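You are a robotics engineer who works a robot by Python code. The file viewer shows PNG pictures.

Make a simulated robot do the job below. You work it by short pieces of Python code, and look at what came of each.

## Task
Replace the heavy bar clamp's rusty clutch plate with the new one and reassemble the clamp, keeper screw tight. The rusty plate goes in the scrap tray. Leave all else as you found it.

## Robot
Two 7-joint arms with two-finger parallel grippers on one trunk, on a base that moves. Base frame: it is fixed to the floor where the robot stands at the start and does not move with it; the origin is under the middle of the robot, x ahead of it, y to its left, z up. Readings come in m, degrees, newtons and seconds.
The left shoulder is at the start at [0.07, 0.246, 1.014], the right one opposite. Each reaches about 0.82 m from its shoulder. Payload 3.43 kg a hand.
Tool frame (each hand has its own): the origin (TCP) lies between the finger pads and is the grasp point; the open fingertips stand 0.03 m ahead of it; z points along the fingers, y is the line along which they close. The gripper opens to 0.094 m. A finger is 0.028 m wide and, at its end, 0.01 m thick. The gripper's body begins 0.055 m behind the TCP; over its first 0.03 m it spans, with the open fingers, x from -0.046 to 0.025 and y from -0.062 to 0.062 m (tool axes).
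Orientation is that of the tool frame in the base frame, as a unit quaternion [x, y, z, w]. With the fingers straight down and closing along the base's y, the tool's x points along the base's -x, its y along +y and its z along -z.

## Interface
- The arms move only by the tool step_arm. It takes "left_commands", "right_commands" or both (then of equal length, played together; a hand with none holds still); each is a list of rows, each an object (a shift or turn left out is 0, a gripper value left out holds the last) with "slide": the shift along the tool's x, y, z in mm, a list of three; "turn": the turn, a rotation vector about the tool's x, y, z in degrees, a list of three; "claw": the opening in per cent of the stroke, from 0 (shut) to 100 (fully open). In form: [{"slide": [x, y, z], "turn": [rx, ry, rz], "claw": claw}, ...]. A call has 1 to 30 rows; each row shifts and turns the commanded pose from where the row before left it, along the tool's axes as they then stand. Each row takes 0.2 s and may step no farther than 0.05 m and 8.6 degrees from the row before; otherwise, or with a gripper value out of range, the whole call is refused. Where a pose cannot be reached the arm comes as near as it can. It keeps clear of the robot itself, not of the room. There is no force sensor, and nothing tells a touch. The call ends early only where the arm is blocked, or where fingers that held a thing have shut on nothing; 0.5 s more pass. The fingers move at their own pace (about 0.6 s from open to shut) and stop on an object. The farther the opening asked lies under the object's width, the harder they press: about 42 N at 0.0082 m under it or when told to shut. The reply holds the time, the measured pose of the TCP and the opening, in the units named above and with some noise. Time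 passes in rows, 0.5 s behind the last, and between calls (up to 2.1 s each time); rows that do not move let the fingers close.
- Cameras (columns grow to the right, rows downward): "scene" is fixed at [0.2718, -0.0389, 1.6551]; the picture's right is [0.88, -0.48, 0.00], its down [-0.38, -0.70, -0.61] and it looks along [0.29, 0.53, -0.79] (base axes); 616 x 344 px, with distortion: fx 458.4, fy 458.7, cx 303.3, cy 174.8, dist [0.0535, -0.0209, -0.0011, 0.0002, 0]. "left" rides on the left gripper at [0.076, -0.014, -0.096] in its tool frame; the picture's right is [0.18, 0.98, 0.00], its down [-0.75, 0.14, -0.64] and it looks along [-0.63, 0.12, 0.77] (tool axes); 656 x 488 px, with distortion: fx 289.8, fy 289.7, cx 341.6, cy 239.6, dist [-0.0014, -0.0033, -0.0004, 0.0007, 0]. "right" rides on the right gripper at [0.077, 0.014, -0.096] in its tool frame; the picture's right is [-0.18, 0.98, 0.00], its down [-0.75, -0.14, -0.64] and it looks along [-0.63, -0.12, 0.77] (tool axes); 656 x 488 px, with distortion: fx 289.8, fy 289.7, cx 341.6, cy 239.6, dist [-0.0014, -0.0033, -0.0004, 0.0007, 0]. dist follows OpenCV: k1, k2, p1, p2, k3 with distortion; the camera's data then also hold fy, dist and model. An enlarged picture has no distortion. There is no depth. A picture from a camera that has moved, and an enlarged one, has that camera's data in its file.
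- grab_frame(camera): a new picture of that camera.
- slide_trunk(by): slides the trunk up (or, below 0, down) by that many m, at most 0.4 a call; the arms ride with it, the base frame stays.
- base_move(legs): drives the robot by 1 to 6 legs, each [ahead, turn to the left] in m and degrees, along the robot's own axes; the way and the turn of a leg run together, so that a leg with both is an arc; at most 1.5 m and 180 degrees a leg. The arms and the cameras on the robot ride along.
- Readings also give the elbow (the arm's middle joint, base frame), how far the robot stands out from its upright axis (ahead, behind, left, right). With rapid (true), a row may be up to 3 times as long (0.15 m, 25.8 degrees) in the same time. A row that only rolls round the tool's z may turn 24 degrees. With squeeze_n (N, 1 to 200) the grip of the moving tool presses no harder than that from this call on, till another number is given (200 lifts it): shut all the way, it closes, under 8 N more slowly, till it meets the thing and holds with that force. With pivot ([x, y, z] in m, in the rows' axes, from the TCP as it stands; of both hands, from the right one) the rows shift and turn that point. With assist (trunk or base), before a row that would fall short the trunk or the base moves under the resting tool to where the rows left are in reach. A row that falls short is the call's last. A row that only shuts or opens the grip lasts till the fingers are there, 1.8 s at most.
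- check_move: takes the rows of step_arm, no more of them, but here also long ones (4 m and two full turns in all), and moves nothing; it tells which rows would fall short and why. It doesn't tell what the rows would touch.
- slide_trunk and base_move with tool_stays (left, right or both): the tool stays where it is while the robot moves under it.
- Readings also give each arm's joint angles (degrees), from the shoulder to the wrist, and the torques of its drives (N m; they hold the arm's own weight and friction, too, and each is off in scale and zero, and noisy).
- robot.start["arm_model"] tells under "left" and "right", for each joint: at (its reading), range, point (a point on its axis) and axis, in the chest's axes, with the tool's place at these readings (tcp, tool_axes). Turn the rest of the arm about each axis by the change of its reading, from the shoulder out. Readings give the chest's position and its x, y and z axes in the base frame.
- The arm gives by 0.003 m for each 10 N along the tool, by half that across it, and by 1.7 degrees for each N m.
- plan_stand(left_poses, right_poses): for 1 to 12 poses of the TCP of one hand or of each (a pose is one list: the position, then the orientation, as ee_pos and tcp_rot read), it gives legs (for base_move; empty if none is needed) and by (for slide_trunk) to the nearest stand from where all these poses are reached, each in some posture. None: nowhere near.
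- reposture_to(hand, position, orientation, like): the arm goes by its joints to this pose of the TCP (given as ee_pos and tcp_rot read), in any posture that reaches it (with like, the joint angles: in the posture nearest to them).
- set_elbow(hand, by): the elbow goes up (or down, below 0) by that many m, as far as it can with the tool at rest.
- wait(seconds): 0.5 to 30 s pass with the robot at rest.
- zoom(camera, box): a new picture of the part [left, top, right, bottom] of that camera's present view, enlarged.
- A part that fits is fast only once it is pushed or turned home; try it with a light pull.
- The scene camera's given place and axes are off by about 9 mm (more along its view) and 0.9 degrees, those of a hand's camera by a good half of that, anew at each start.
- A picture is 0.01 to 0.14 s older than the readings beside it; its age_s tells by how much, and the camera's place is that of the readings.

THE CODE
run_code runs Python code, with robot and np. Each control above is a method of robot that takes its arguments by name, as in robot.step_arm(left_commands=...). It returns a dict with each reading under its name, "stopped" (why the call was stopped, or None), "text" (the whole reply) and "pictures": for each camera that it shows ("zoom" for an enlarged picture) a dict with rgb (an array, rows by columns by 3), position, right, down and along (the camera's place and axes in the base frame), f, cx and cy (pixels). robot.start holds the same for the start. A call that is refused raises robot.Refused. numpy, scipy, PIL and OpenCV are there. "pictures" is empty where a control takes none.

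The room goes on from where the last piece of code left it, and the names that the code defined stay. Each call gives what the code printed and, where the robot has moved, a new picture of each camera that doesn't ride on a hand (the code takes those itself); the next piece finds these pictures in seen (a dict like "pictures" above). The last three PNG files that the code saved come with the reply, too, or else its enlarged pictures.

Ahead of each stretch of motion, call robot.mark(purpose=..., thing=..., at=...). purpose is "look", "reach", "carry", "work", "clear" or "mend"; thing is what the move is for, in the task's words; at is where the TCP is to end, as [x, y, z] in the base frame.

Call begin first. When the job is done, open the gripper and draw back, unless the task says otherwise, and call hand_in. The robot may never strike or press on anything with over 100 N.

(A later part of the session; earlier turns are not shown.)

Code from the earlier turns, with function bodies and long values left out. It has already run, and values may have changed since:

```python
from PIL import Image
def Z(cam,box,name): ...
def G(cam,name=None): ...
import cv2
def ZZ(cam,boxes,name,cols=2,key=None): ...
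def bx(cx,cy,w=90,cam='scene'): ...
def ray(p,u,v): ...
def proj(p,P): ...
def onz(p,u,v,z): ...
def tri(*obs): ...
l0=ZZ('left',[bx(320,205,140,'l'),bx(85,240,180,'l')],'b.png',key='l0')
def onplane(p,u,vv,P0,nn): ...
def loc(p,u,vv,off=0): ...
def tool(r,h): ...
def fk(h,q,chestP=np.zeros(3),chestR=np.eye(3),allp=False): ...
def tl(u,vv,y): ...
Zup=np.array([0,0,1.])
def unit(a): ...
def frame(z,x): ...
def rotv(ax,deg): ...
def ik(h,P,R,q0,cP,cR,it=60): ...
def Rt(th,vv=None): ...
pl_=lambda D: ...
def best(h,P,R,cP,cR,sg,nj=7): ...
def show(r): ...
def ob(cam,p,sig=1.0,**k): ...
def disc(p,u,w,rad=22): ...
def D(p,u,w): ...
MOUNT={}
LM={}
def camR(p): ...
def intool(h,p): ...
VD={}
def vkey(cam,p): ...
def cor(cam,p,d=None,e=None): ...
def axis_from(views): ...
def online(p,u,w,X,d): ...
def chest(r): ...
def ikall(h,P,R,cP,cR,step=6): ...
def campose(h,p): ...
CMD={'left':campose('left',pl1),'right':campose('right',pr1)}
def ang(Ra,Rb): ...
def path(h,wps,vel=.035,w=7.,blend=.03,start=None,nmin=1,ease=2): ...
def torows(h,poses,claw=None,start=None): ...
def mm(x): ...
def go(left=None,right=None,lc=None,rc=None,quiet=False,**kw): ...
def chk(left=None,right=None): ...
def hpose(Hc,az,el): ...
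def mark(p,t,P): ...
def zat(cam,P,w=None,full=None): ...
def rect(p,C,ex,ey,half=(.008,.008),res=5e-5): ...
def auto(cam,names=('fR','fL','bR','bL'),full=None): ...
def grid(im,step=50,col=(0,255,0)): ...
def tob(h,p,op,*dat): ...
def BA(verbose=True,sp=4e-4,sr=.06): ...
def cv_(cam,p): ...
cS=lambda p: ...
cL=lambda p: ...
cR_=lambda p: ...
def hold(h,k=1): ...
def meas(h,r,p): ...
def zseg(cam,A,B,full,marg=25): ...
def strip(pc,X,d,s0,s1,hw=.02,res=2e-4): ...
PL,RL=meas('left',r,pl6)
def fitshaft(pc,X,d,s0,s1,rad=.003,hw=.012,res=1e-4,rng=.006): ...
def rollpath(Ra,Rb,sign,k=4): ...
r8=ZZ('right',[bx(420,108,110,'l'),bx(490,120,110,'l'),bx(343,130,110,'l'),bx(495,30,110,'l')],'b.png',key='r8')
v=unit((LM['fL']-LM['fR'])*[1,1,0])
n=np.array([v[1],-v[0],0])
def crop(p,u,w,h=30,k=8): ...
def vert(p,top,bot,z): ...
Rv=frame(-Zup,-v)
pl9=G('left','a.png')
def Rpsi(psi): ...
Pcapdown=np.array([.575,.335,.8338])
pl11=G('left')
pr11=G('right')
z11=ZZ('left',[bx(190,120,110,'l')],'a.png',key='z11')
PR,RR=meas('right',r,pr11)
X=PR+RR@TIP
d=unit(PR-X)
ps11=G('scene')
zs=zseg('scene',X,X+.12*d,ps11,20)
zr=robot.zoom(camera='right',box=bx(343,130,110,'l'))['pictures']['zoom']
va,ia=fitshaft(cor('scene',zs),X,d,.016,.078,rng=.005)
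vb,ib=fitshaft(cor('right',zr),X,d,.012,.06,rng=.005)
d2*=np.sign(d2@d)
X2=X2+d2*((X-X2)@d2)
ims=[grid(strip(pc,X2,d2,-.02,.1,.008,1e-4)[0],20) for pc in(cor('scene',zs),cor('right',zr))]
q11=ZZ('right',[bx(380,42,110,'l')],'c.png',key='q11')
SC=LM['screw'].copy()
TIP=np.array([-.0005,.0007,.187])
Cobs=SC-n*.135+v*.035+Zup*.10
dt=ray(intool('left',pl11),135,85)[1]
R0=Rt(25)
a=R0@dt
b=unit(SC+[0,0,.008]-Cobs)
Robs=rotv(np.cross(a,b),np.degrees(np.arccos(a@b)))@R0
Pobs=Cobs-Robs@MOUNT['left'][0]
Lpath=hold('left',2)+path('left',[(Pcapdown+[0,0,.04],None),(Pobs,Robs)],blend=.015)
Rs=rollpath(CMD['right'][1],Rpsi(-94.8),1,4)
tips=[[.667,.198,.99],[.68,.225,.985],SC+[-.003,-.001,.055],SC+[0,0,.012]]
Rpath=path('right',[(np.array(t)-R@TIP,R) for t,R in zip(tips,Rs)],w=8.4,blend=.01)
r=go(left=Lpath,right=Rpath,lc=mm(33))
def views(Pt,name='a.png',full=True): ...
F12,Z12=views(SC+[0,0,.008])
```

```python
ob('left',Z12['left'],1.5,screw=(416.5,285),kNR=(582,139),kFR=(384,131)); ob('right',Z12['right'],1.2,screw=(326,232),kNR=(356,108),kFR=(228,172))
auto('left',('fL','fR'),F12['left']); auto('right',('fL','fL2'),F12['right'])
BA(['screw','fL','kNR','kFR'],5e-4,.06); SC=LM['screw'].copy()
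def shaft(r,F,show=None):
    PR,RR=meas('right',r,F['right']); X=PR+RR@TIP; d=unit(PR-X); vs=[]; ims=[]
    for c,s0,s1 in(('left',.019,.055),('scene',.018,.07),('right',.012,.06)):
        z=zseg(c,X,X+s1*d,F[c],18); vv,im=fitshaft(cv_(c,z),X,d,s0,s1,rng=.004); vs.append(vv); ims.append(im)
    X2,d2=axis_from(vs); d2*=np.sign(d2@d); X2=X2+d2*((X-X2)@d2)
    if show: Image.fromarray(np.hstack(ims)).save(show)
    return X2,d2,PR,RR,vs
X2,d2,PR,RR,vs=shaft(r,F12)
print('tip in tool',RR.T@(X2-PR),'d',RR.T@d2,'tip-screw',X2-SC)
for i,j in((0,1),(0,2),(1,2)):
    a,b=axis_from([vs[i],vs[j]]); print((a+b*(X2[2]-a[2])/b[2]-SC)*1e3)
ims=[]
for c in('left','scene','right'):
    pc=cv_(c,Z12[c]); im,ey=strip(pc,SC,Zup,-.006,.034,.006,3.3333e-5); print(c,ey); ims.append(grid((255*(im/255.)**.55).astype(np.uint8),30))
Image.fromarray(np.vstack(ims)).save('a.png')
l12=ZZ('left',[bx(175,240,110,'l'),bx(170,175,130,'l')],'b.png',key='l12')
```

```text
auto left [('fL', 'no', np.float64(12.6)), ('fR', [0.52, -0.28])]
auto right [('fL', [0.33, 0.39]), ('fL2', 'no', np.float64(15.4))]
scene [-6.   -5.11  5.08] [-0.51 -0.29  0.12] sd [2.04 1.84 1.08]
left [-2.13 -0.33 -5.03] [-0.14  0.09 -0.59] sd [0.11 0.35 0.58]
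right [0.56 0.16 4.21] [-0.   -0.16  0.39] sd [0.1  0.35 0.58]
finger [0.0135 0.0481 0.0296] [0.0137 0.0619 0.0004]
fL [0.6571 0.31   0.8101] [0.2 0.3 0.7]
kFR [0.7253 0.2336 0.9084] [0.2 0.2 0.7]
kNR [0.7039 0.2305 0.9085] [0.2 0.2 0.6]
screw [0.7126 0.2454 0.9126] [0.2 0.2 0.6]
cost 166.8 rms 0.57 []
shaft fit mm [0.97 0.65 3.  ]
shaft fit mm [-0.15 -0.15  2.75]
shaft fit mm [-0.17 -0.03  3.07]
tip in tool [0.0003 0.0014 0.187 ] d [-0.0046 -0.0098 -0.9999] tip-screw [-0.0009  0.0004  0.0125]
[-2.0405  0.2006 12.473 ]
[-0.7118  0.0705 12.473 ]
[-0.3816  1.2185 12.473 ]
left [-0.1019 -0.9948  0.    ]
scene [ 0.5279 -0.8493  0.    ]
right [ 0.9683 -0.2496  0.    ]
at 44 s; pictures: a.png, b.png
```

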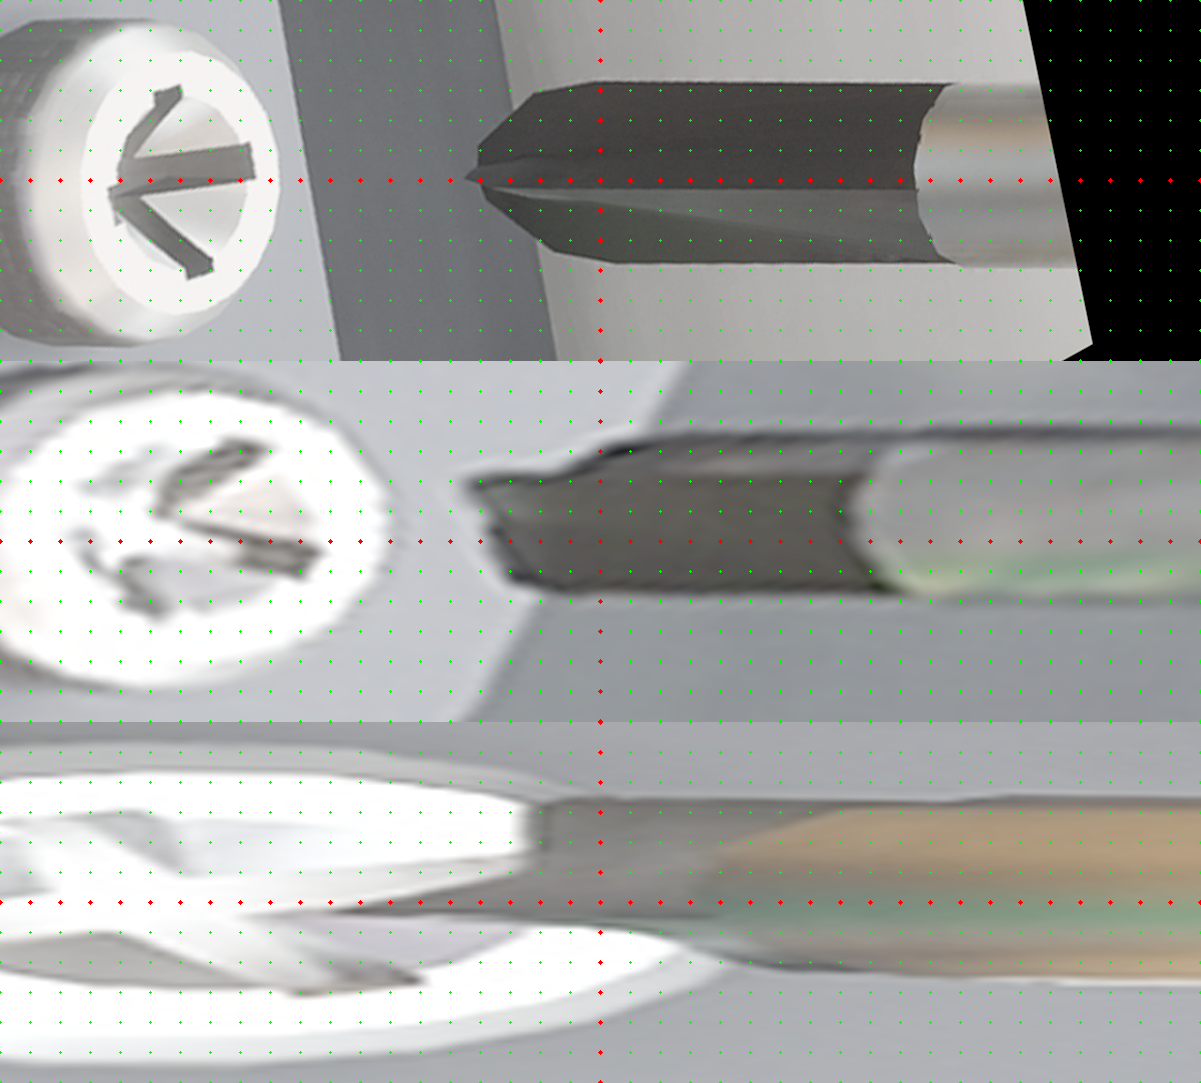

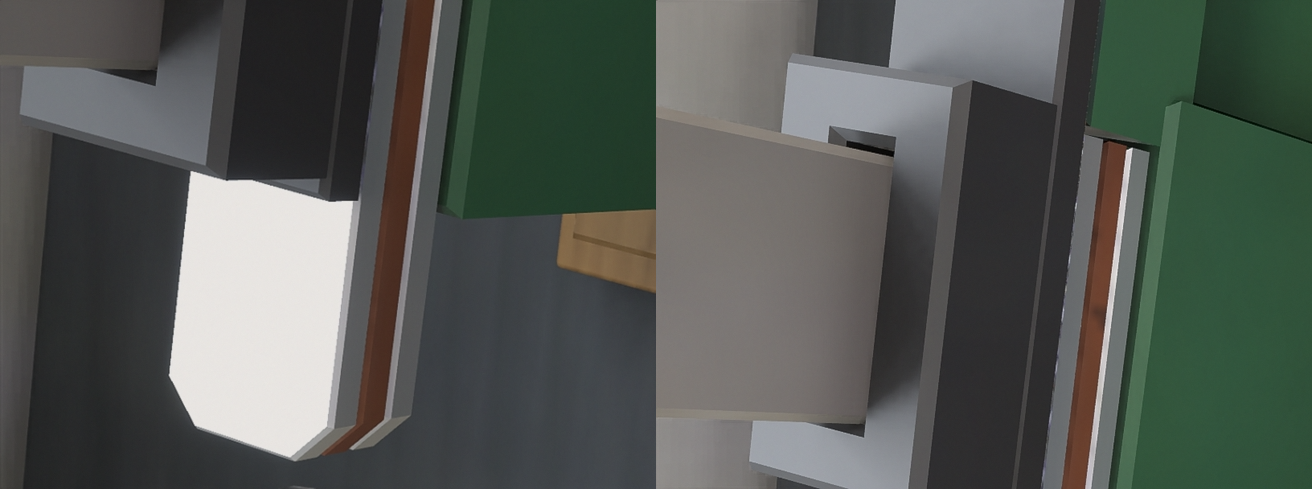

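```python
TIP=np.array([.0,.0011,.1896])
tipnow=SC+[-.00055,.0004,.0099]
ER=tipnow-(CMD['right'][0]+CMD['right'][1]@TIP); print('tip err',ER)
def tp(psi,s,dxy=(0,0)):
    R=Rpsi(psi); return (SC+[dxy[0],dxy[1],s]-ER-R@TIP,R)
PSI0=-80.5
r=go(right=[tp(-88,.007),tp(-82,.004),tp(PSI0,.0015),tp(PSI0,-.001),tp(PSI0,-.003),tp(PSI0,-.004)])
def look(name='a.png',cams=('left','scene'),s0=-.012,s1=.028,ret=False):
    ims=[]
    for c in cams:
        z=zat(c,SC+[0,0,.008],full=F12[c]); pc=dict(cv_(c,Z12[c])); pc['rgb']=z['rgb']; pc['cx'],pc['cy'],pc['f']=z['cx'],z['cy'],z['f']
        im,ey=strip(pc,SC,Zup,s0,s1,.008,5e-5); ims.append(np.rot90(grid((255*(im/255.)**.6).astype(np.uint8),20)))
    im=np.hstack(ims)
    if name: Image.fromarray(im).save(name)
    return im
im0=look()
def tipz(r): 
    P,R=tool(r,'right'); return np.round((P+R@TIP-SC)*1e3,1)
print(tipz(r))
```

```text
tip err [-0.0001  0.0008  0.0008]
t 45.2 stopped None chest [0.2463, 0.0396, 1.178]
left [0.6112, 0.2792, 0.8972] [0.674, -0.653, 0.345, 0.017] open 0.0331 
   q [116.5, 53.0, 34.7, 127.9, -106.3, -16.5, 158.3] tau [11.51, -2.25, 7.39, 0.8, -0.06, 0.58, 0.06] elb [0.3354, 0.5589, 1.24]
right [0.7139, 0.2467, 1.0986] [0.763, -0.646, -0.002, 0.002] open 0.0282 
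   q [136.7, -8.9, 43.7, 71.6, 131.2, 85.1, 121.3] tau [15.33, 3.83, 3.84, -6.78, -0.28, -0.32, 0.13] elb [0.5702, -0.0446, 1.3691]
EXTRA ["right joints allow a turn about the tool's z of: [50.0, -300.0]"]
  err right [0.1 1.9 1.2] [-0.03  0.32 -0.01] open 0.0282
[-0.9  1.1 -3.6]
at 45 s; pictures: scene, a.png
```

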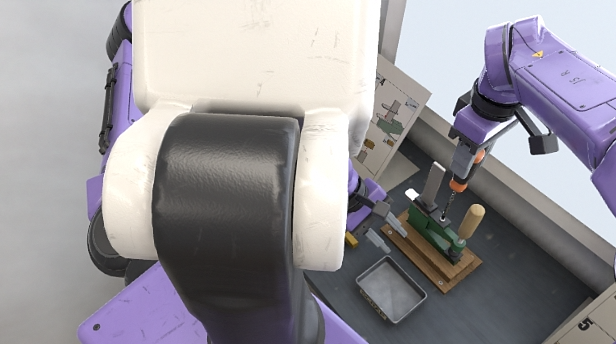

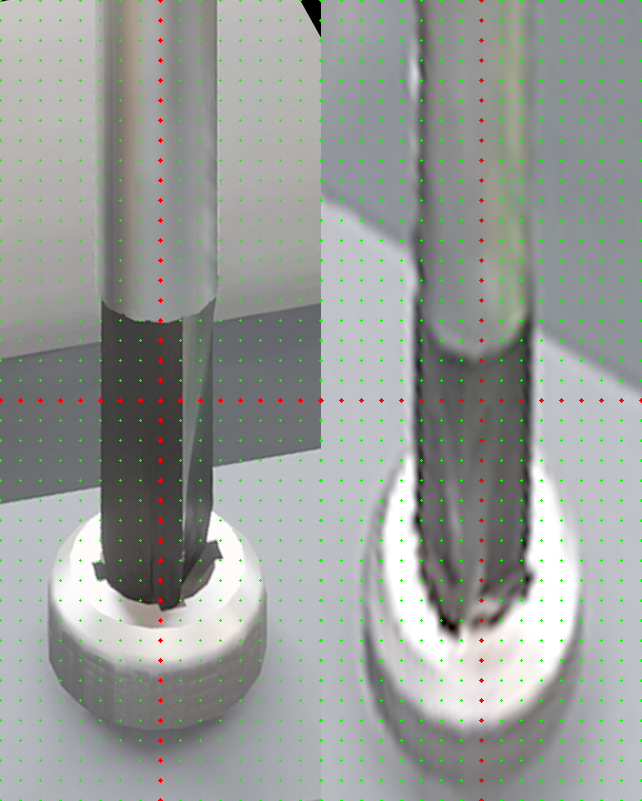

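```python
mark('work','keeper screw',tp(PSI0,-.003)[0])
ER=np.array([-.0004,.0011,.0006])
r=go(right=[tp(PSI0,-.006),tp(PSI0,-.0075)]+[tp(PSI0+a,-.0075) for a in (5,13,21,29,37,45)])
im1=look(None); Image.fromarray(np.hstack([im0,im1])).save('a.png'); print(tipz(r)); q=ZZ('right',[bx(343,130,110,'l')],'b.png')
```

```text
t 47.3 stopped None chest [0.2458, 0.0393, 1.1779]
left [0.61, 0.279, 0.8962] [0.674, -0.653, 0.345, 0.017] open 0.0331 
   q [116.5, 53.0, 34.7, 127.9, -106.3, -16.5, 158.3] tau [11.99, -2.32, 7.28, 0.84, -0.05, 0.57, 0.06] elb [0.3354, 0.5589, 1.24]
right [0.7127, 0.2471, 1.0993] [0.952, -0.305, 0.0, 0.0] open 0.0282 
   q [133.7, -6.1, 48.6, 71.8, 123.6, 86.8, 79.3] tau [13.23, 1.8, 3.47, -4.44, -0.3, -0.5, 0.09] elb [0.581, -0.0543, 1.362]
EXTRA ["right joints allow a turn about the tool's z of: [100.0, -250.0]"]
  err right [-0.9  1.9  5.2] [ 0.    0.   -0.03] open 0.0282
[-0.5  0.8 -2.9]
at 47 s; pictures: scene, a.png, b.png
```

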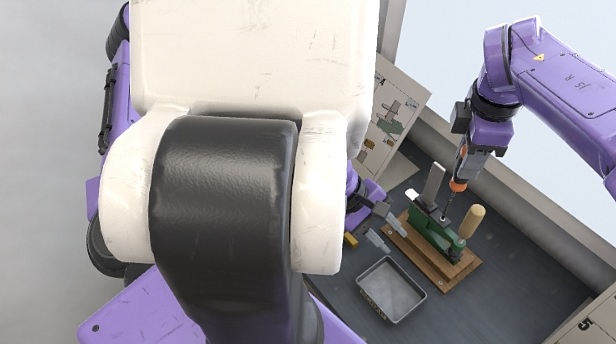

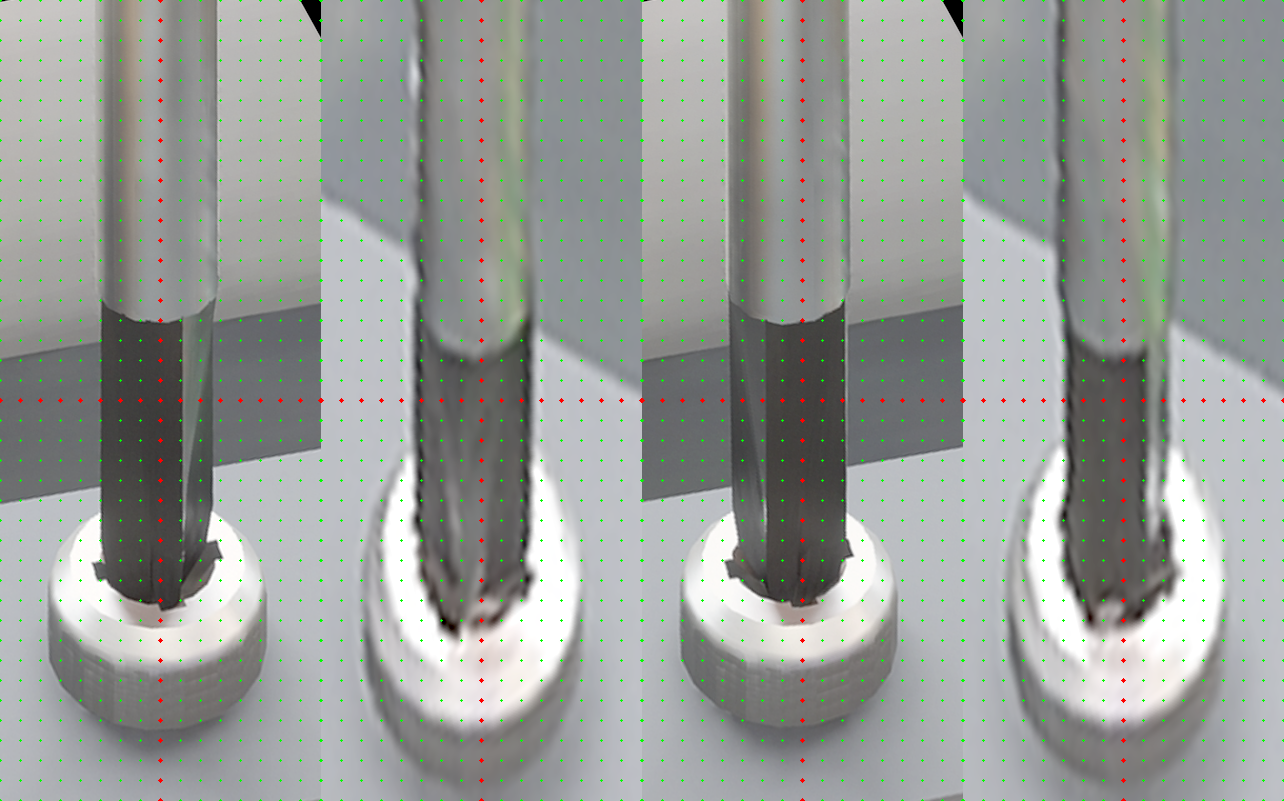

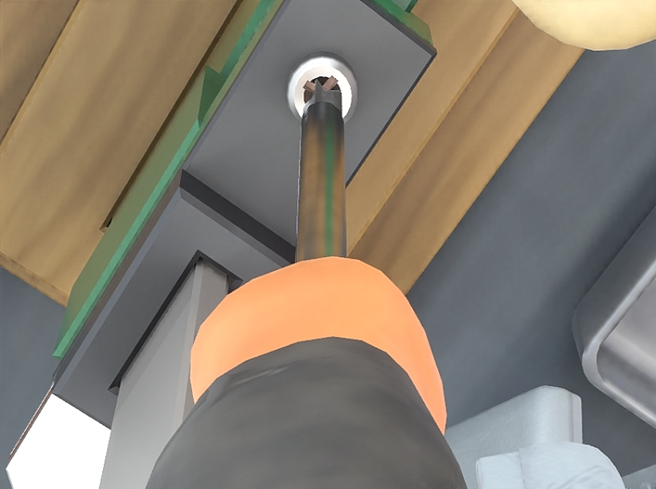

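```python
r=go(right=[tp(PSI0+50,-.0095),tp(PSI0+57,-.0115)]+[tp(PSI0+a,-.0125) for a in (65,73,81,87,93,99,106,113,120)])
im2=look(None); Image.fromarray(np.hstack([im1,im2])).save('a.png'); print(tipz(r)); q=ZZ('right',[bx(343,130,110,'l')],'b.png')
```

```text
t 50.0 stopped None chest [0.2451, 0.0373, 1.1787]
left [0.6095, 0.2787, 0.8965] [0.674, -0.653, 0.345, 0.016] open 0.0331 
   q [116.2, 53.1, 34.9, 127.8, -106.6, -16.5, 158.5] tau [12.45, -1.88, 7.34, 0.91, -0.02, 0.56, 0.04] elb [0.337, 0.5615, 1.2375]
right [0.711, 0.2457, 1.0965] [0.941, 0.338, 0.003, 0.001] open 0.0282 
   q [129.3, -2.5, 55.4, 72.5, 113.3, 89.8, 7.9] tau [9.25, -0.17, 2.84, -2.07, -0.3, -0.63, 0.08] elb [0.6011, -0.0679, 1.3506]
EXTRA ["right joints allow a turn about the tool's z of: [170.0, -180.0]"]
  err right [-1.3  0.6  7.4] [ 0.01 -0.36  0.02] open 0.0282
[ 0.3 -0.5 -5.7]
at 50 s; pictures: scene, a.png, b.png
```

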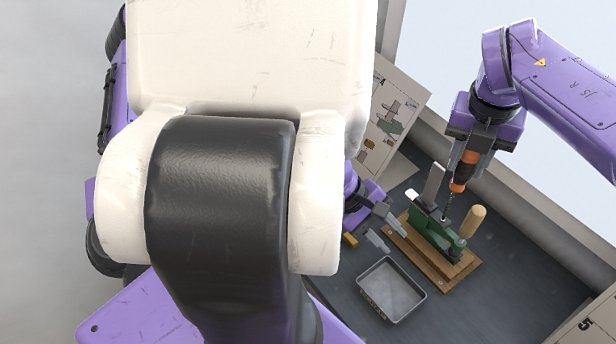

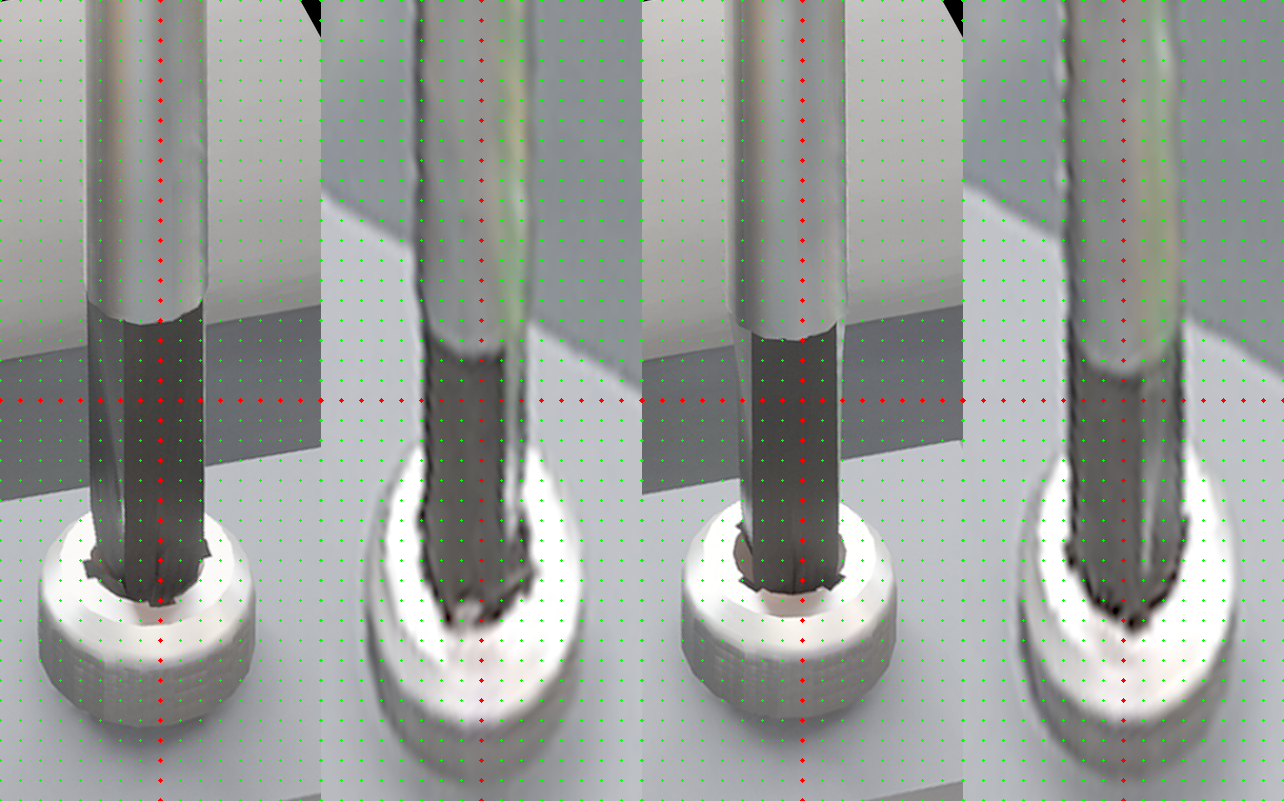

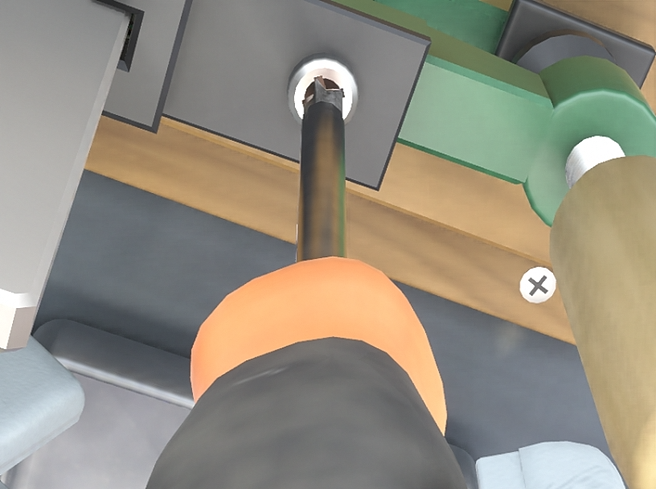

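```python
def roll(h,deg,step=22.5,start=None):
    P,R=CMD[h] if start is None else start; k=int(np.ceil(abs(deg)/step)); return [(P,R@rotv(Zup,deg*(i+1)/k)) for i in range(k)]
try:
    r=go(right=[tp(PSI0+a,-.010) for a in np.linspace(120,270,8)[1:]]); FAST=True
except robot.Refused as e:
    print('refused',e); FAST=False
    a=tp(PSI0+128,-.010); r=go(right=[a]+roll('right',-142,24,a))
im3=look(None); Image.fromarray(np.hstack([im2,im3])).save('a.png'); print(tipz(r)); q=ZZ('right',[bx(343,130,110,'l')],'b.png')
```

```text
refused row 1 steps farther than a row can; nothing moved
t 52.0 stopped None chest [0.2462, 0.0401, 1.1781]
left [0.6099, 0.2786, 0.8963] [0.674, -0.653, 0.345, 0.017] open 0.0331 
   q [116.3, 53.1, 34.8, 127.8, -106.5, -16.5, 158.4] tau [12.36, -2.05, 7.39, 0.95, -0.05, 0.56, 0.05] elb [0.337, 0.5615, 1.2375]
right [0.712, 0.246, 1.0974] [-0.08, 0.997, -0.003, 0.003] open 0.0282 
   q [123.6, 0.7, 63.5, 72.2, 101.1, 95.8, -140.2] tau [10.84, 0.22, 4.74, -2.16, 0.16, -0.52, 0.07] elb [0.6212, -0.0729, 1.3266]
EXTRA ["right joints allow a turn about the tool's z of: [320.0, -30.0]"]
  err right [-0.2  1.   5.8] [-0.31 -0.37 -0.32] open 0.0282
[ 0.4  0.7 -4.8]
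at 52 s; pictures: scene, a.png, b.png
```

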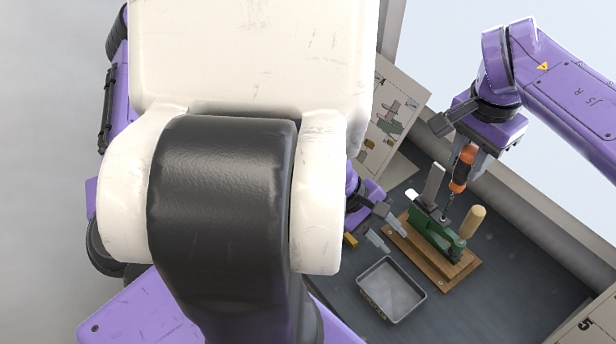

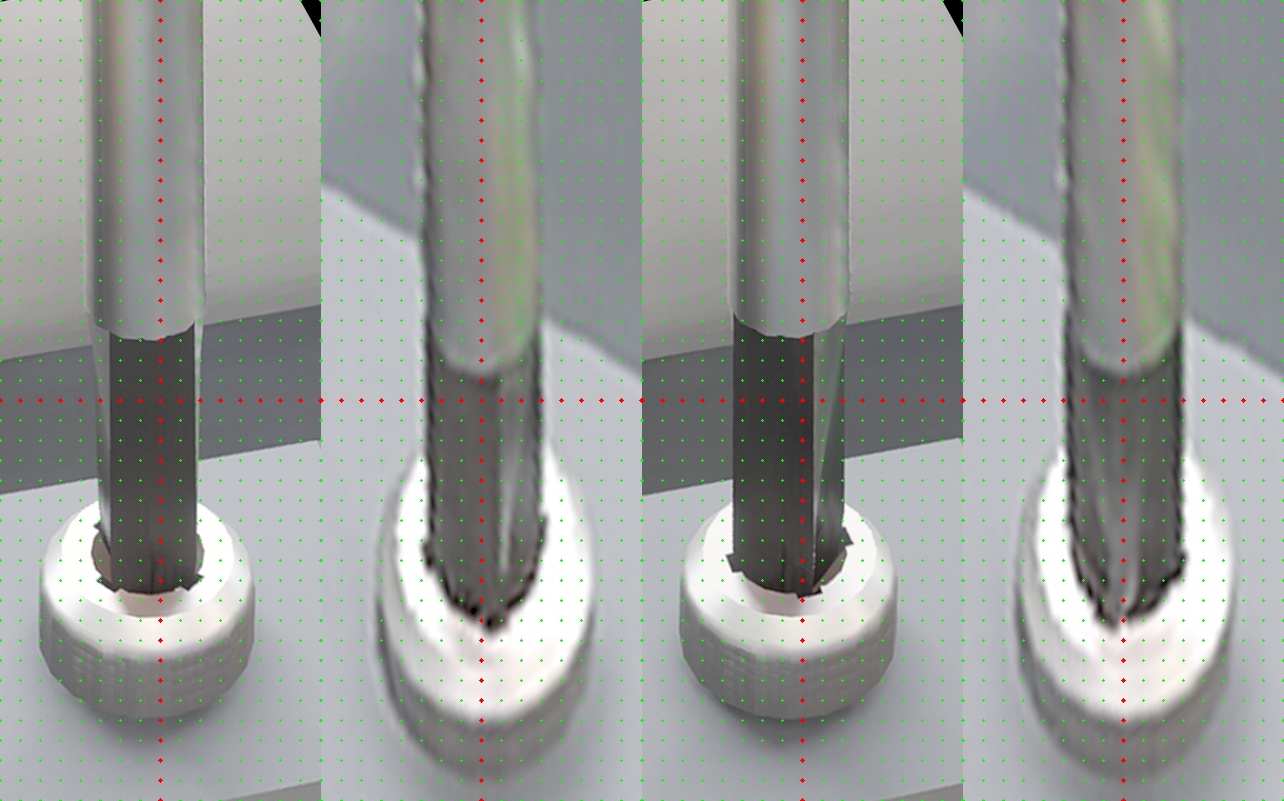

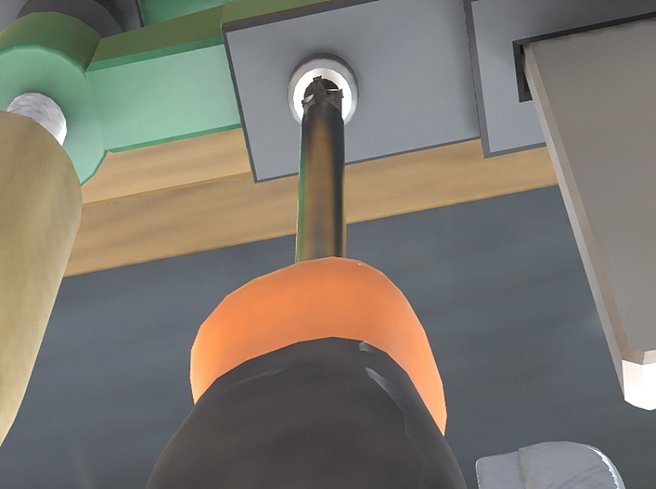

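```python
def match(img,tpl,mask=None):
    m=cv2.matchTemplate(img.astype('f'),tpl.astype('f'),cv2.TM_CCOEFF_NORMED,mask=mask); m=np.nan_to_num(m,nan=0,posinf=0,neginf=0); _,s,_,(x,y)=cv2.minMaxLoc(m)
    dx=dy=0
    if 0<x<m.shape[1]-1: dx=.5*(m[y,x-1]-m[y,x+1])/(m[y,x-1]-2*m[y,x]+m[y,x+1])
    if 0<y<m.shape[0]-1: dy=.5*(m[y-1,x]-m[y+1,x])/(m[y-1,x]-2*m[y,x]+m[y+1,x])
    return x+dx,y+dy,s
gray=lambda a:cv2.cvtColor(np.ascontiguousarray(a),cv2.COLOR_RGB2GRAY)
REF={'z':Z12['left'],'F':F12['left'],'box':(535,95,630,190)}
def leftview():
    z=zat('left',SC+[0,0,.008],full=REF['F']); x0,y0,x1,y1=REF['box']
    x,y,s=match(z['rgb'],REF['z']['rgb'][y0:y1,x0:x1]); pc=dict(cL(REF['z'])); pc['rgb']=z['rgb']; pc['cx']+=x-x0; pc['cy']+=y-y0; return pc
_t=gray(strip(cL(Z12['left']),SC,Zup,-.0075,.0045,.0062,5e-5)[0]); _m=np.ones(_t.shape,'f'); _m[124-75:124+75,95:]=0
def height(name=None):
    pc=leftview(); im=strip(pc,SC,Zup,-.012,.028,.008,5e-5)[0]; x,y,s=match(gray(im),_t,_m)
    out=np.rot90(grid((255*(im/255.)**.6).astype(np.uint8),20))
    return (x-90)*5e-5,(y-(160-_t.shape[0]//2))*5e-5,s,out
h,dy,s,im=height(); print(h,dy,s); HIM=[im]; TURN=180
def tipm(r):
    P,R=meas('right',r,G('right')); return P+R@TIP-SC
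def back(h,psi_from,psi_to):
    a=tp(psi_from,h-.001); b=tp(psi_from,h+.004); b=(tp(psi_to,h+.004)[0],b[1])
    r=go(right=[a,b]+roll('right',psi_from-psi_to,24,b),quiet=True); t=tipm(r); print('  tip over screw',np.round(t*1e3,1)); return t
def stroke(h,psi_from,psi_to,t,press=.006):
    c=-t[:2]*.8; ps=[tp(psi_from,h+.001,c),tp(psi_from,h-.004,c),tp(psi_from,h-.004-press,c)]
    e=(np.r_[(SC-ER)[:2],ps[-1][0][2]],ps[-1][1]); sg=np.sign(psi_from-psi_to); f=(e[0],e[1]@rotv(Zup,3*sg)); g=(e[0],e[1]@rotv(Zup,10*sg))
    r=go(right=ps+[e,f,g]+roll('right',psi_from-psi_to-10*sg,24,g),quiet=True); print('  tip',tipz(r),'tau',r['right_joint torques'],'q',r['right_joint angles']); return r
PSI1=PSI0+270
t=back(h,PSI1,PSI0); h,dy,s,im=height(); print(h,dy,s); HIM.append(im)
r=stroke(h,PSI0,PSI1,t); TURN+=270; h,dy,s,im=height(); print(TURN,h,dy,s); HIM.append(im)
Image.fromarray(np.hstack(HIM)).save('a.png')
```

```text
-7.003517e-05 0.00076889835 0.9646488428115845
EXTRA ["right joints allow a turn about the tool's z of: [50.0, -300.0]"]
  err right [ 1.9  2.8 -0.8] [-0.07 -0.09  0.16] open 0.0282
  tip over screw [1.8 1.1 3.6]
5.1961517e-05 0.00059790246 0.9906777739524841
EXTRA ["right joints allow a turn about the tool's z of: [320.0, -30.0]"]
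  err right [-1.   0.1  6.5] [ 0.12 -0.1  -0.32] open 0.0282
  tip [-0.4  0.5 -4. ] tau [11.28, -1.06, 4.24, -1.34, 0.04, -0.63, 0.07] q [123.1, 1.4, 64.3, 72.4, 100.3, 96.1, -140.3]
450 0.00057356106 0.0007791403 0.9305127263069153
at 60 s; pictures: scene, a.png
```

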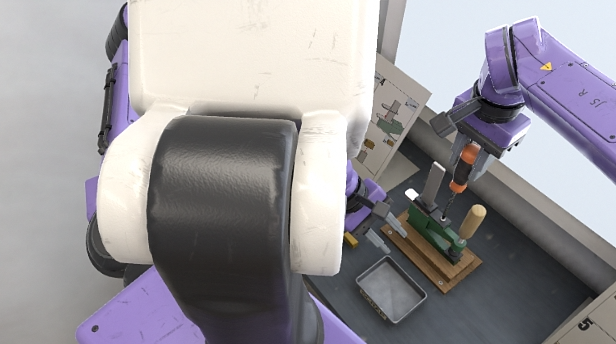

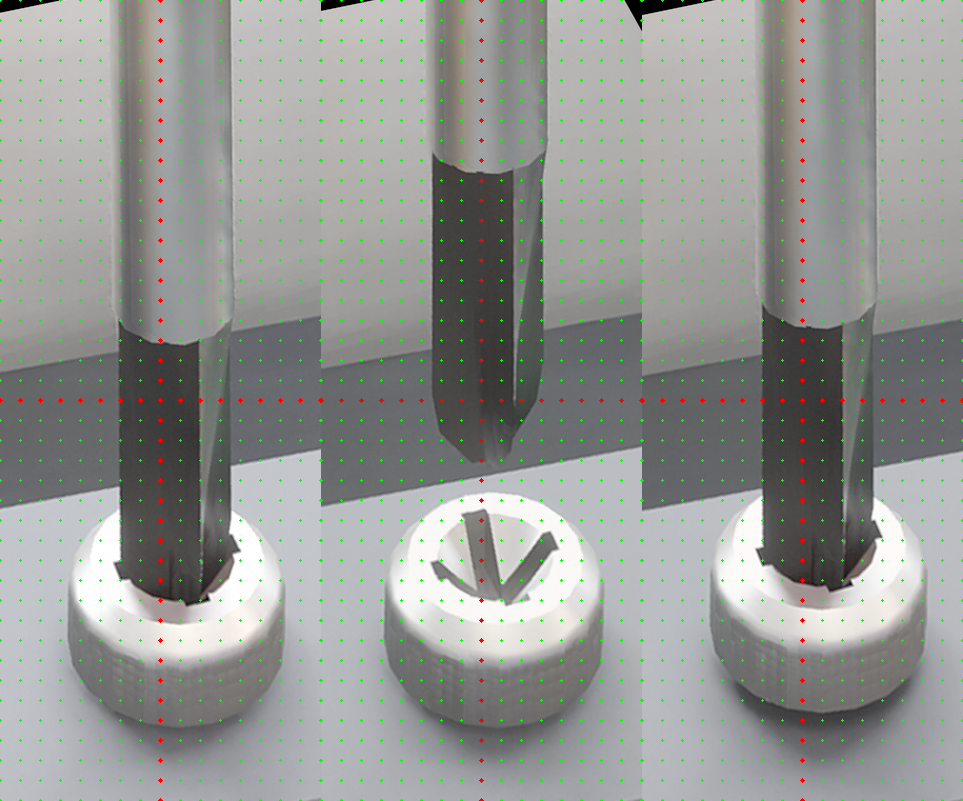

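```python
JB=bx(170,175,130,'l'); JT=(505,70,560,135)
def leftview():
    z=zat('left',SC+[0,0,.008],full=REF['F']); j=robot.zoom(camera='left',box=JB)['pictures']['zoom']; x0,y0,x1,y1=JT
    x,y,s=match(j['rgb'][y0-40:y1+40,x0-40:x1+40],l12[1]['rgb'][y0:y1,x0:x1]); k=z['f']/j['f']; pc=dict(cL(REF['z'])); pc['rgb']=z['rgb']; pc['cx']+=(x-40)*k; pc['cy']+=(y-40)*k; return pc
def stroke(h,psi_from,psi_to,t,press=.006,ease=.0015):
    c=-t[:2]*.8; ps=[tp(psi_from,h+.001,c),tp(psi_from,h-.004,c),tp(psi_from,h-.004-press,c)]
    e=(np.r_[(SC-ER)[:2],ps[-1][0][2]],ps[-1][1]); sg=np.sign(psi_from-psi_to); f=(e[0],e[1]@rotv(Zup,3*sg)); g=(e[0]+[0,0,ease],e[1]@rotv(Zup,10*sg))
    r=go(right=ps+[e,f,g]+roll('right',psi_from-psi_to-10*sg,24,g),quiet=True); print('  tip',tipz(r),'tau',r['right_joint torques']); return r
h,dy,s,im=height(); print(h,dy,s); HIM=[]
for i in range(4):
    t=back(h,PSI1,PSI0); r=stroke(h,PSI0,PSI1,t); TURN+=270; h2,dy,s,im=height(); print('>>',TURN,round(h2*1e3,2),round(dy*1e3,2),round(s,2)); HIM.append(im)
    dh=h2-h; h=h2
    if r['stopped'] or not(.00035<dh<.0009) or s<.6: break
Image.fromarray(np.hstack(HIM)).save('a.png')
```

```text
0.0004091995 -0.00026064404 0.9336656928062439
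EXTRA ["right joints allow a turn about the tool's z of: [50.0, -300.0]"]
  err right [ 0.5  2.3 -0.9] [-0.01  0.16 -0.01] open 0.0282
  tip over screw [0.3 1.3 3.4]
EXTRA ["right joints allow a turn about the tool's z of: [320.0, -30.0]"]
  err right [-1.3  1.7  5.8] [-0.21 -0.25  0.02] open 0.0282
  tip [-0.3  1.  -2.9] tau [11.0, 0.54, 4.45, -2.3, -0.09, -0.63, 0.07]
>> 720 1.18 -0.26 0.88
EXTRA ["right joints allow a turn about the tool's z of: [50.0, -300.0]"]
  err right [ 1.   1.3 -0.7] [ 0.09 -0.07  0.48] open 0.0282
  tip over screw [1.6 0.1 4.3]
EXTRA ["right joints allow a turn about the tool's z of: [320.0, -30.0]"]
  err right [0.8 0.7 5.7] [ 0.02 -0.23  0.14] open 0.0282
  tip [ 1.8  0.8 -2.2] tau [10.91, 0.21, 4.39, -2.24, -0.1, -0.56, 0.08]
>> 990 1.95 -0.25 0.83
EXTRA ["right joints allow a turn about the tool's z of: [50.0, -300.0]"]
  err right [ 0.3  1.2 -0.4] [ 0.09 -0.07  0.48] open 0.0282
  tip over screw [0.8 1.4 5.6]
EXTRA ["right joints allow a turn about the tool's z of: [320.0, -30.0]"]
  err right [-0.   2.2  6.1] [ 0.03 -0.34 -0.1 ] open 0.0282
  tip [ 1.3  2.3 -1. ] tau [11.11, 0.07, 4.46, -2.48, -0.11, -0.55, 0.07]
>> 1260 2.74 -0.28 0.79
EXTRA ["right joints allow a turn about the tool's z of: [50.0, -300.0]"]
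  err right [ 0.9  1.3 -0.4] [0.16 0.01 0.57] open 0.0282
  tip over screw [1.8 1.5 6.7]
EXTRA ["right joints allow a turn about the tool's z of: [320.0, -30.0]"]
  err right [-1.6  1.1  5.1] [-0.1  -0.12  0.14] open 0.0282
  tip [-1.   0.8 -1.2] tau [11.69, 0.13, 4.99, -1.99, 0.19, -0.58, 0.05]
>> 1530 3.51 -0.21 0.75
at 90 s; pictures: scene, a.png
```

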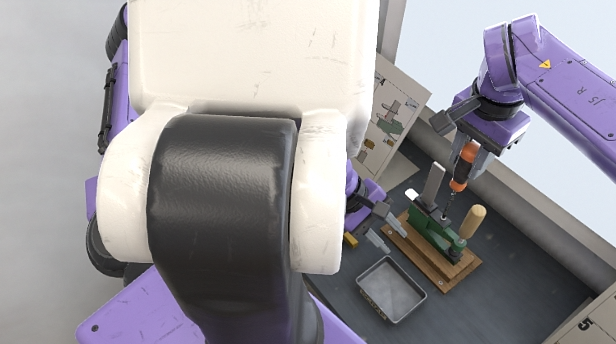

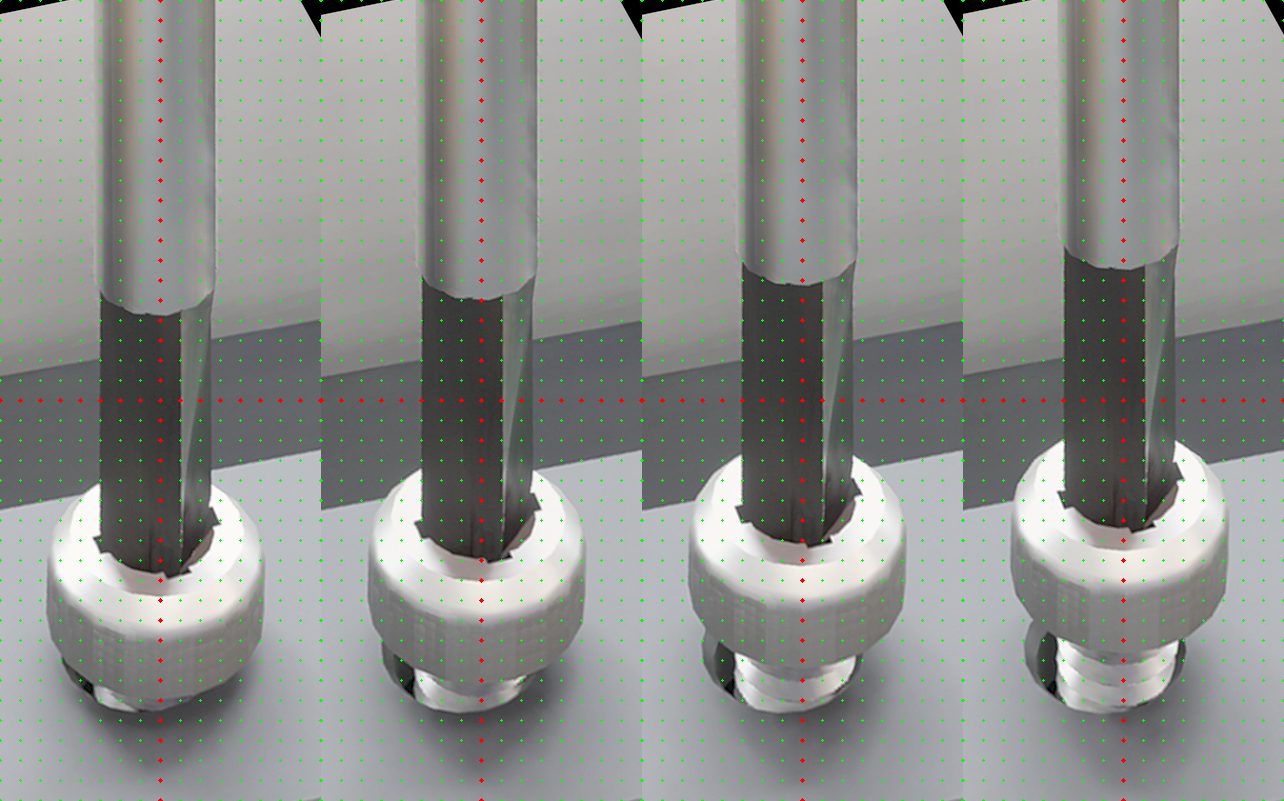

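```python
HIM=[]
for i in range(4):
    t=back(h,PSI1,PSI0); h1,dy,s,im=height(); print('  free',round(h1*1e3,2),round(dy*1e3,2),round(s,2))
    if abs(h1-h)>.0007 or abs(dy)>.0008: HIM.append(im); print('changed while lifted'); break
    r=stroke(h,PSI0,PSI1,t); TURN+=270; h2,dy,s,im=height(); print('>>',TURN,round(h2*1e3,2),round(dy*1e3,2),round(s,2)); HIM.append(im)
    dh=h2-h; h=h2
    if r['stopped'] or not(.0006<dh<.00095) or s<.5: break
Image.fromarray(np.hstack(HIM)).save('a.png')
```

```text
EXTRA ["right joints allow a turn about the tool's z of: [50.0, -300.0]"]
  err right [ 0.4  2.4 -1.2] [-0.17  0.15  0.48] open 0.0282
  tip over screw [0.6 0.1 6.5]
  free 3.87 -0.03 0.79
EXTRA ["right joints allow a turn about the tool's z of: [320.0, -30.0]"]
  err right [-1.8  1.3  4.4] [ 0.02 -0.23 -0.1 ] open 0.0282
  tip [-0.8  1.4 -1.2] tau [11.26, -0.09, 4.78, -2.4, -0.03, -0.59, 0.06]
>> 1800 4.38 -0.33 0.72
EXTRA ["right joints allow a turn about the tool's z of: [50.0, -300.0]"]
  err right [ 2.3  1.4 -0.2] [0.31 0.19 0.32] open 0.0282
  tip over screw [1.2 1.8 7.6]
  free 4.6 0.14 0.77
EXTRA ["right joints allow a turn about the tool's z of: [320.0, -30.0]"]
  err right [0.9 0.8 4.7] [ 0.24 -0.1   0.26] open 0.0282
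  tip [ 1.4  1.6 -0. ] tau [13.22, 0.49, 4.57, -2.96, -0.3, -0.53, 0.13]
>> 2070 4.43 -0.53 0.72
at 105 s; pictures: scene, a.png
```

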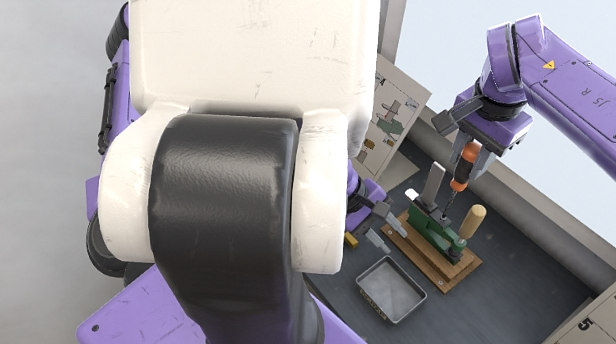

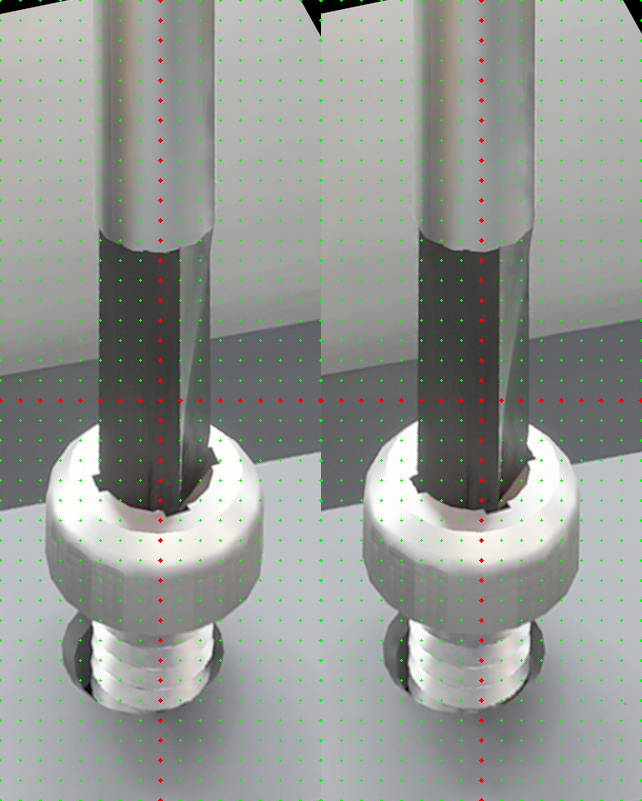

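```python
mark('clear','keeper screw',tp(PSI1,.025)[0])
r=go(right=[tp(PSI1,s) for s in(0.,.004,.009,.016,.022,.025)])
F13,Z13=views(SC+[0,0,.014])
```

```text
t 106.3 stopped None chest [0.2477, 0.0399, 1.178]
left [0.6115, 0.2803, 0.8949] [0.675, -0.652, 0.345, 0.017] open 0.0331 
   q [116.6, 53.0, 34.7, 127.9, -106.3, -16.5, 158.3] tau [11.75, -1.86, 7.33, 0.82, -0.06, 0.58, 0.04] elb [0.3368, 0.561, 1.239]
right [0.7151, 0.2441, 1.1276] [-0.089, 0.996, 0.002, 0.0] open 0.0282 
   q [125.9, 1.2, 64.6, 70.5, 101.5, 99.5, -144.1] tau [17.72, 2.37, 7.05, -5.54, -0.13, -0.24, 0.07] elb [0.6149, -0.0776, 1.3382]
EXTRA ["right joints allow a turn about the tool's z of: [320.0, -20.0]"]
  err right [1.9 0.9 1. ] [0.23 0.02 0.71] open 0.0282
at 106 s; pictures: scene, a.png
```

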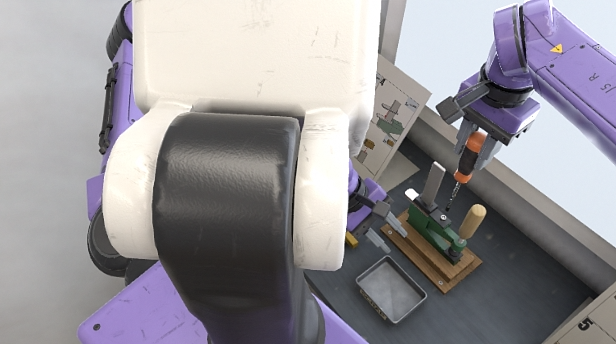

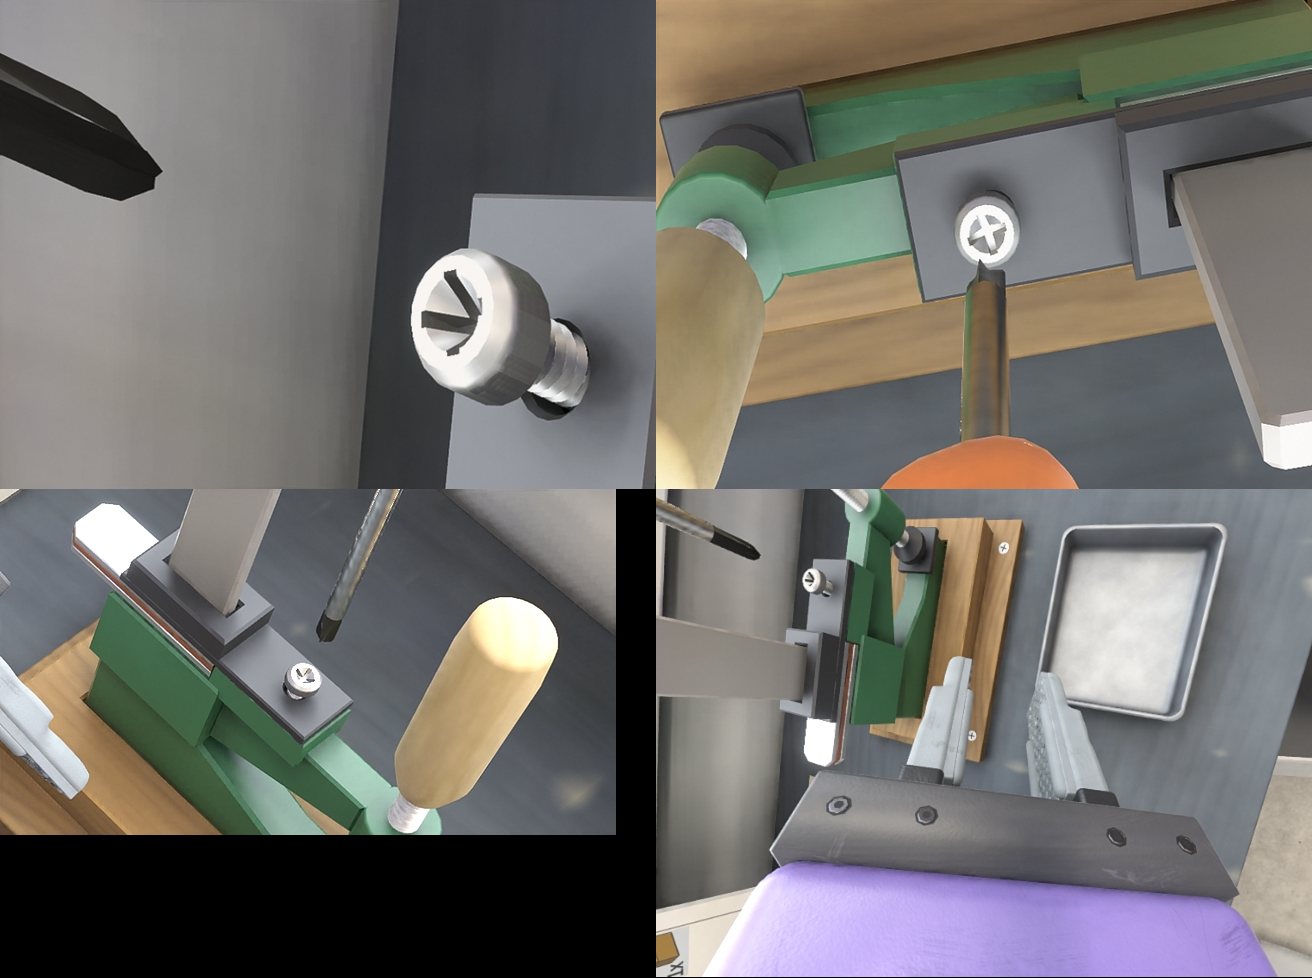

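```python
v=unit((LM['fL']-LM['fR'])*[1,1,0]); n=np.array([v[1],-v[0],0]); CAP=(LM['cFR']+LM['cNL'])/2; BAR=np.r_[CAP[:2],0]; print(BAR,np.degrees(np.arctan2(n[1],n[0])))
def C(a,b,z): return BAR+n*a+v*b+Zup*z
def inC(P): return np.round(np.array([(P-BAR)@n,(P-BAR)@v,P[2]])*1e3,2)
for k in('screw','kNR','kFR','barN','barF','pNR','pFR','hole','bL','bR'): print(k,inC(LM[k]))
a,b=cL(l12[0]),cR_(r8[0])
for nm,p,q in[('tabN',(328,427),(527,84)),('tabN2',(291,457),(546,96)),('tabF2',(195,425),(549,150)),('tabF',(170,375),(535,175))]:
    X,e=tri((a,*p),(b,*q)); print(nm,inC(X),e)
for q in[(328,427),(334,429),(357,424),(363,425),(385,420),(391,421),(411,415),(206,163),(226,180),(329,201),(358,201),(444,212),(463,218)]: print(q,inC(onplane(a,*q,C(-.0105,0,0),n)))
for nm,q in[('bossNL',(206,163)),('bossFL',(21,113))]: print(nm,inC(onz(a,*q,.9185)))
print('boss',inC(tri((cL(l12[1]),297,87),(b,319,218))[0]))
im=rect(a,C(-.0105,.033,.903),v,-Zup,(.02,.008),3.333e-5); im2=rect(cL(l12[1]),C(-.0105,-.007,.903),v,-Zup,(.02,.008),3.333e-5)
Image.fromarray(np.vstack([grid((255*(i/255.)**.6).astype(np.uint8),30) for i in(im,im2)])).save('a.png')
zp=(LM['pNR'][2]+LM['pFR'][2])/2
Image.fromarray(grid(rect(cL(l0[0]),C(-.155,.235,zp),v,n,(.1,.06),1.6667e-4),60)).save('b.png')
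```

```text
[0.7064 0.2876 0.    ] 8.714430717821667
screw [ -0.27 -42.68 912.63]
kNR [-11.19 -56.1  908.52]
kFR [ 10.53 -56.24 908.38]
barN [  -2.26  -12.18 1028.17]
barF [   1.83  -12.35 1028.33]
pNR [-199.    230.28  818.1 ]
pFR [-179.41  230.44  818.27]
hole [-155.3   174.66  819.19]
bL [-155.26  304.72  805.98]
bR [-125.27  209.71  805.99]
tabN [-10.22  41.76 905.22] [0.3, 0.3]
tabN2 [ -5.94  45.88 905.19] [0.1, 0.1]
tabF2 [  5.8   45.83 905.17] [0.1, 0.1]
tabF [  9.83  42.1  904.84] [0.0, 0.0]
(328, 427) [-10.5   41.82 905.72]
(334, 429) [-10.5   42.11 905.08]
(357, 424) [-10.5   42.05 902.74]
(363, 425) [-10.5   42.25 902.09]
(385, 420) [-10.5   42.17 899.76]
(391, 421) [-10.5   42.37 899.08]
(411, 415) [-10.5   42.16 896.91]
(206, 163) [-10.5   18.09 919.44]
(226, 180) [-10.5   19.49 917.61]
(329, 201) [-10.5   21.57 908.02]
(358, 201) [-10.5   21.69 905.14]
(444, 212) [-10.5   23.09 895.79]
(463, 218) [-10.5   23.77 893.52]
bossNL [ -9.32  18.34 918.5 ]
bossFL [ 11.75  18.26 918.5 ]
boss [-10.9  -19.91 918.83]
at 106 s; pictures: a.png, b.png
```

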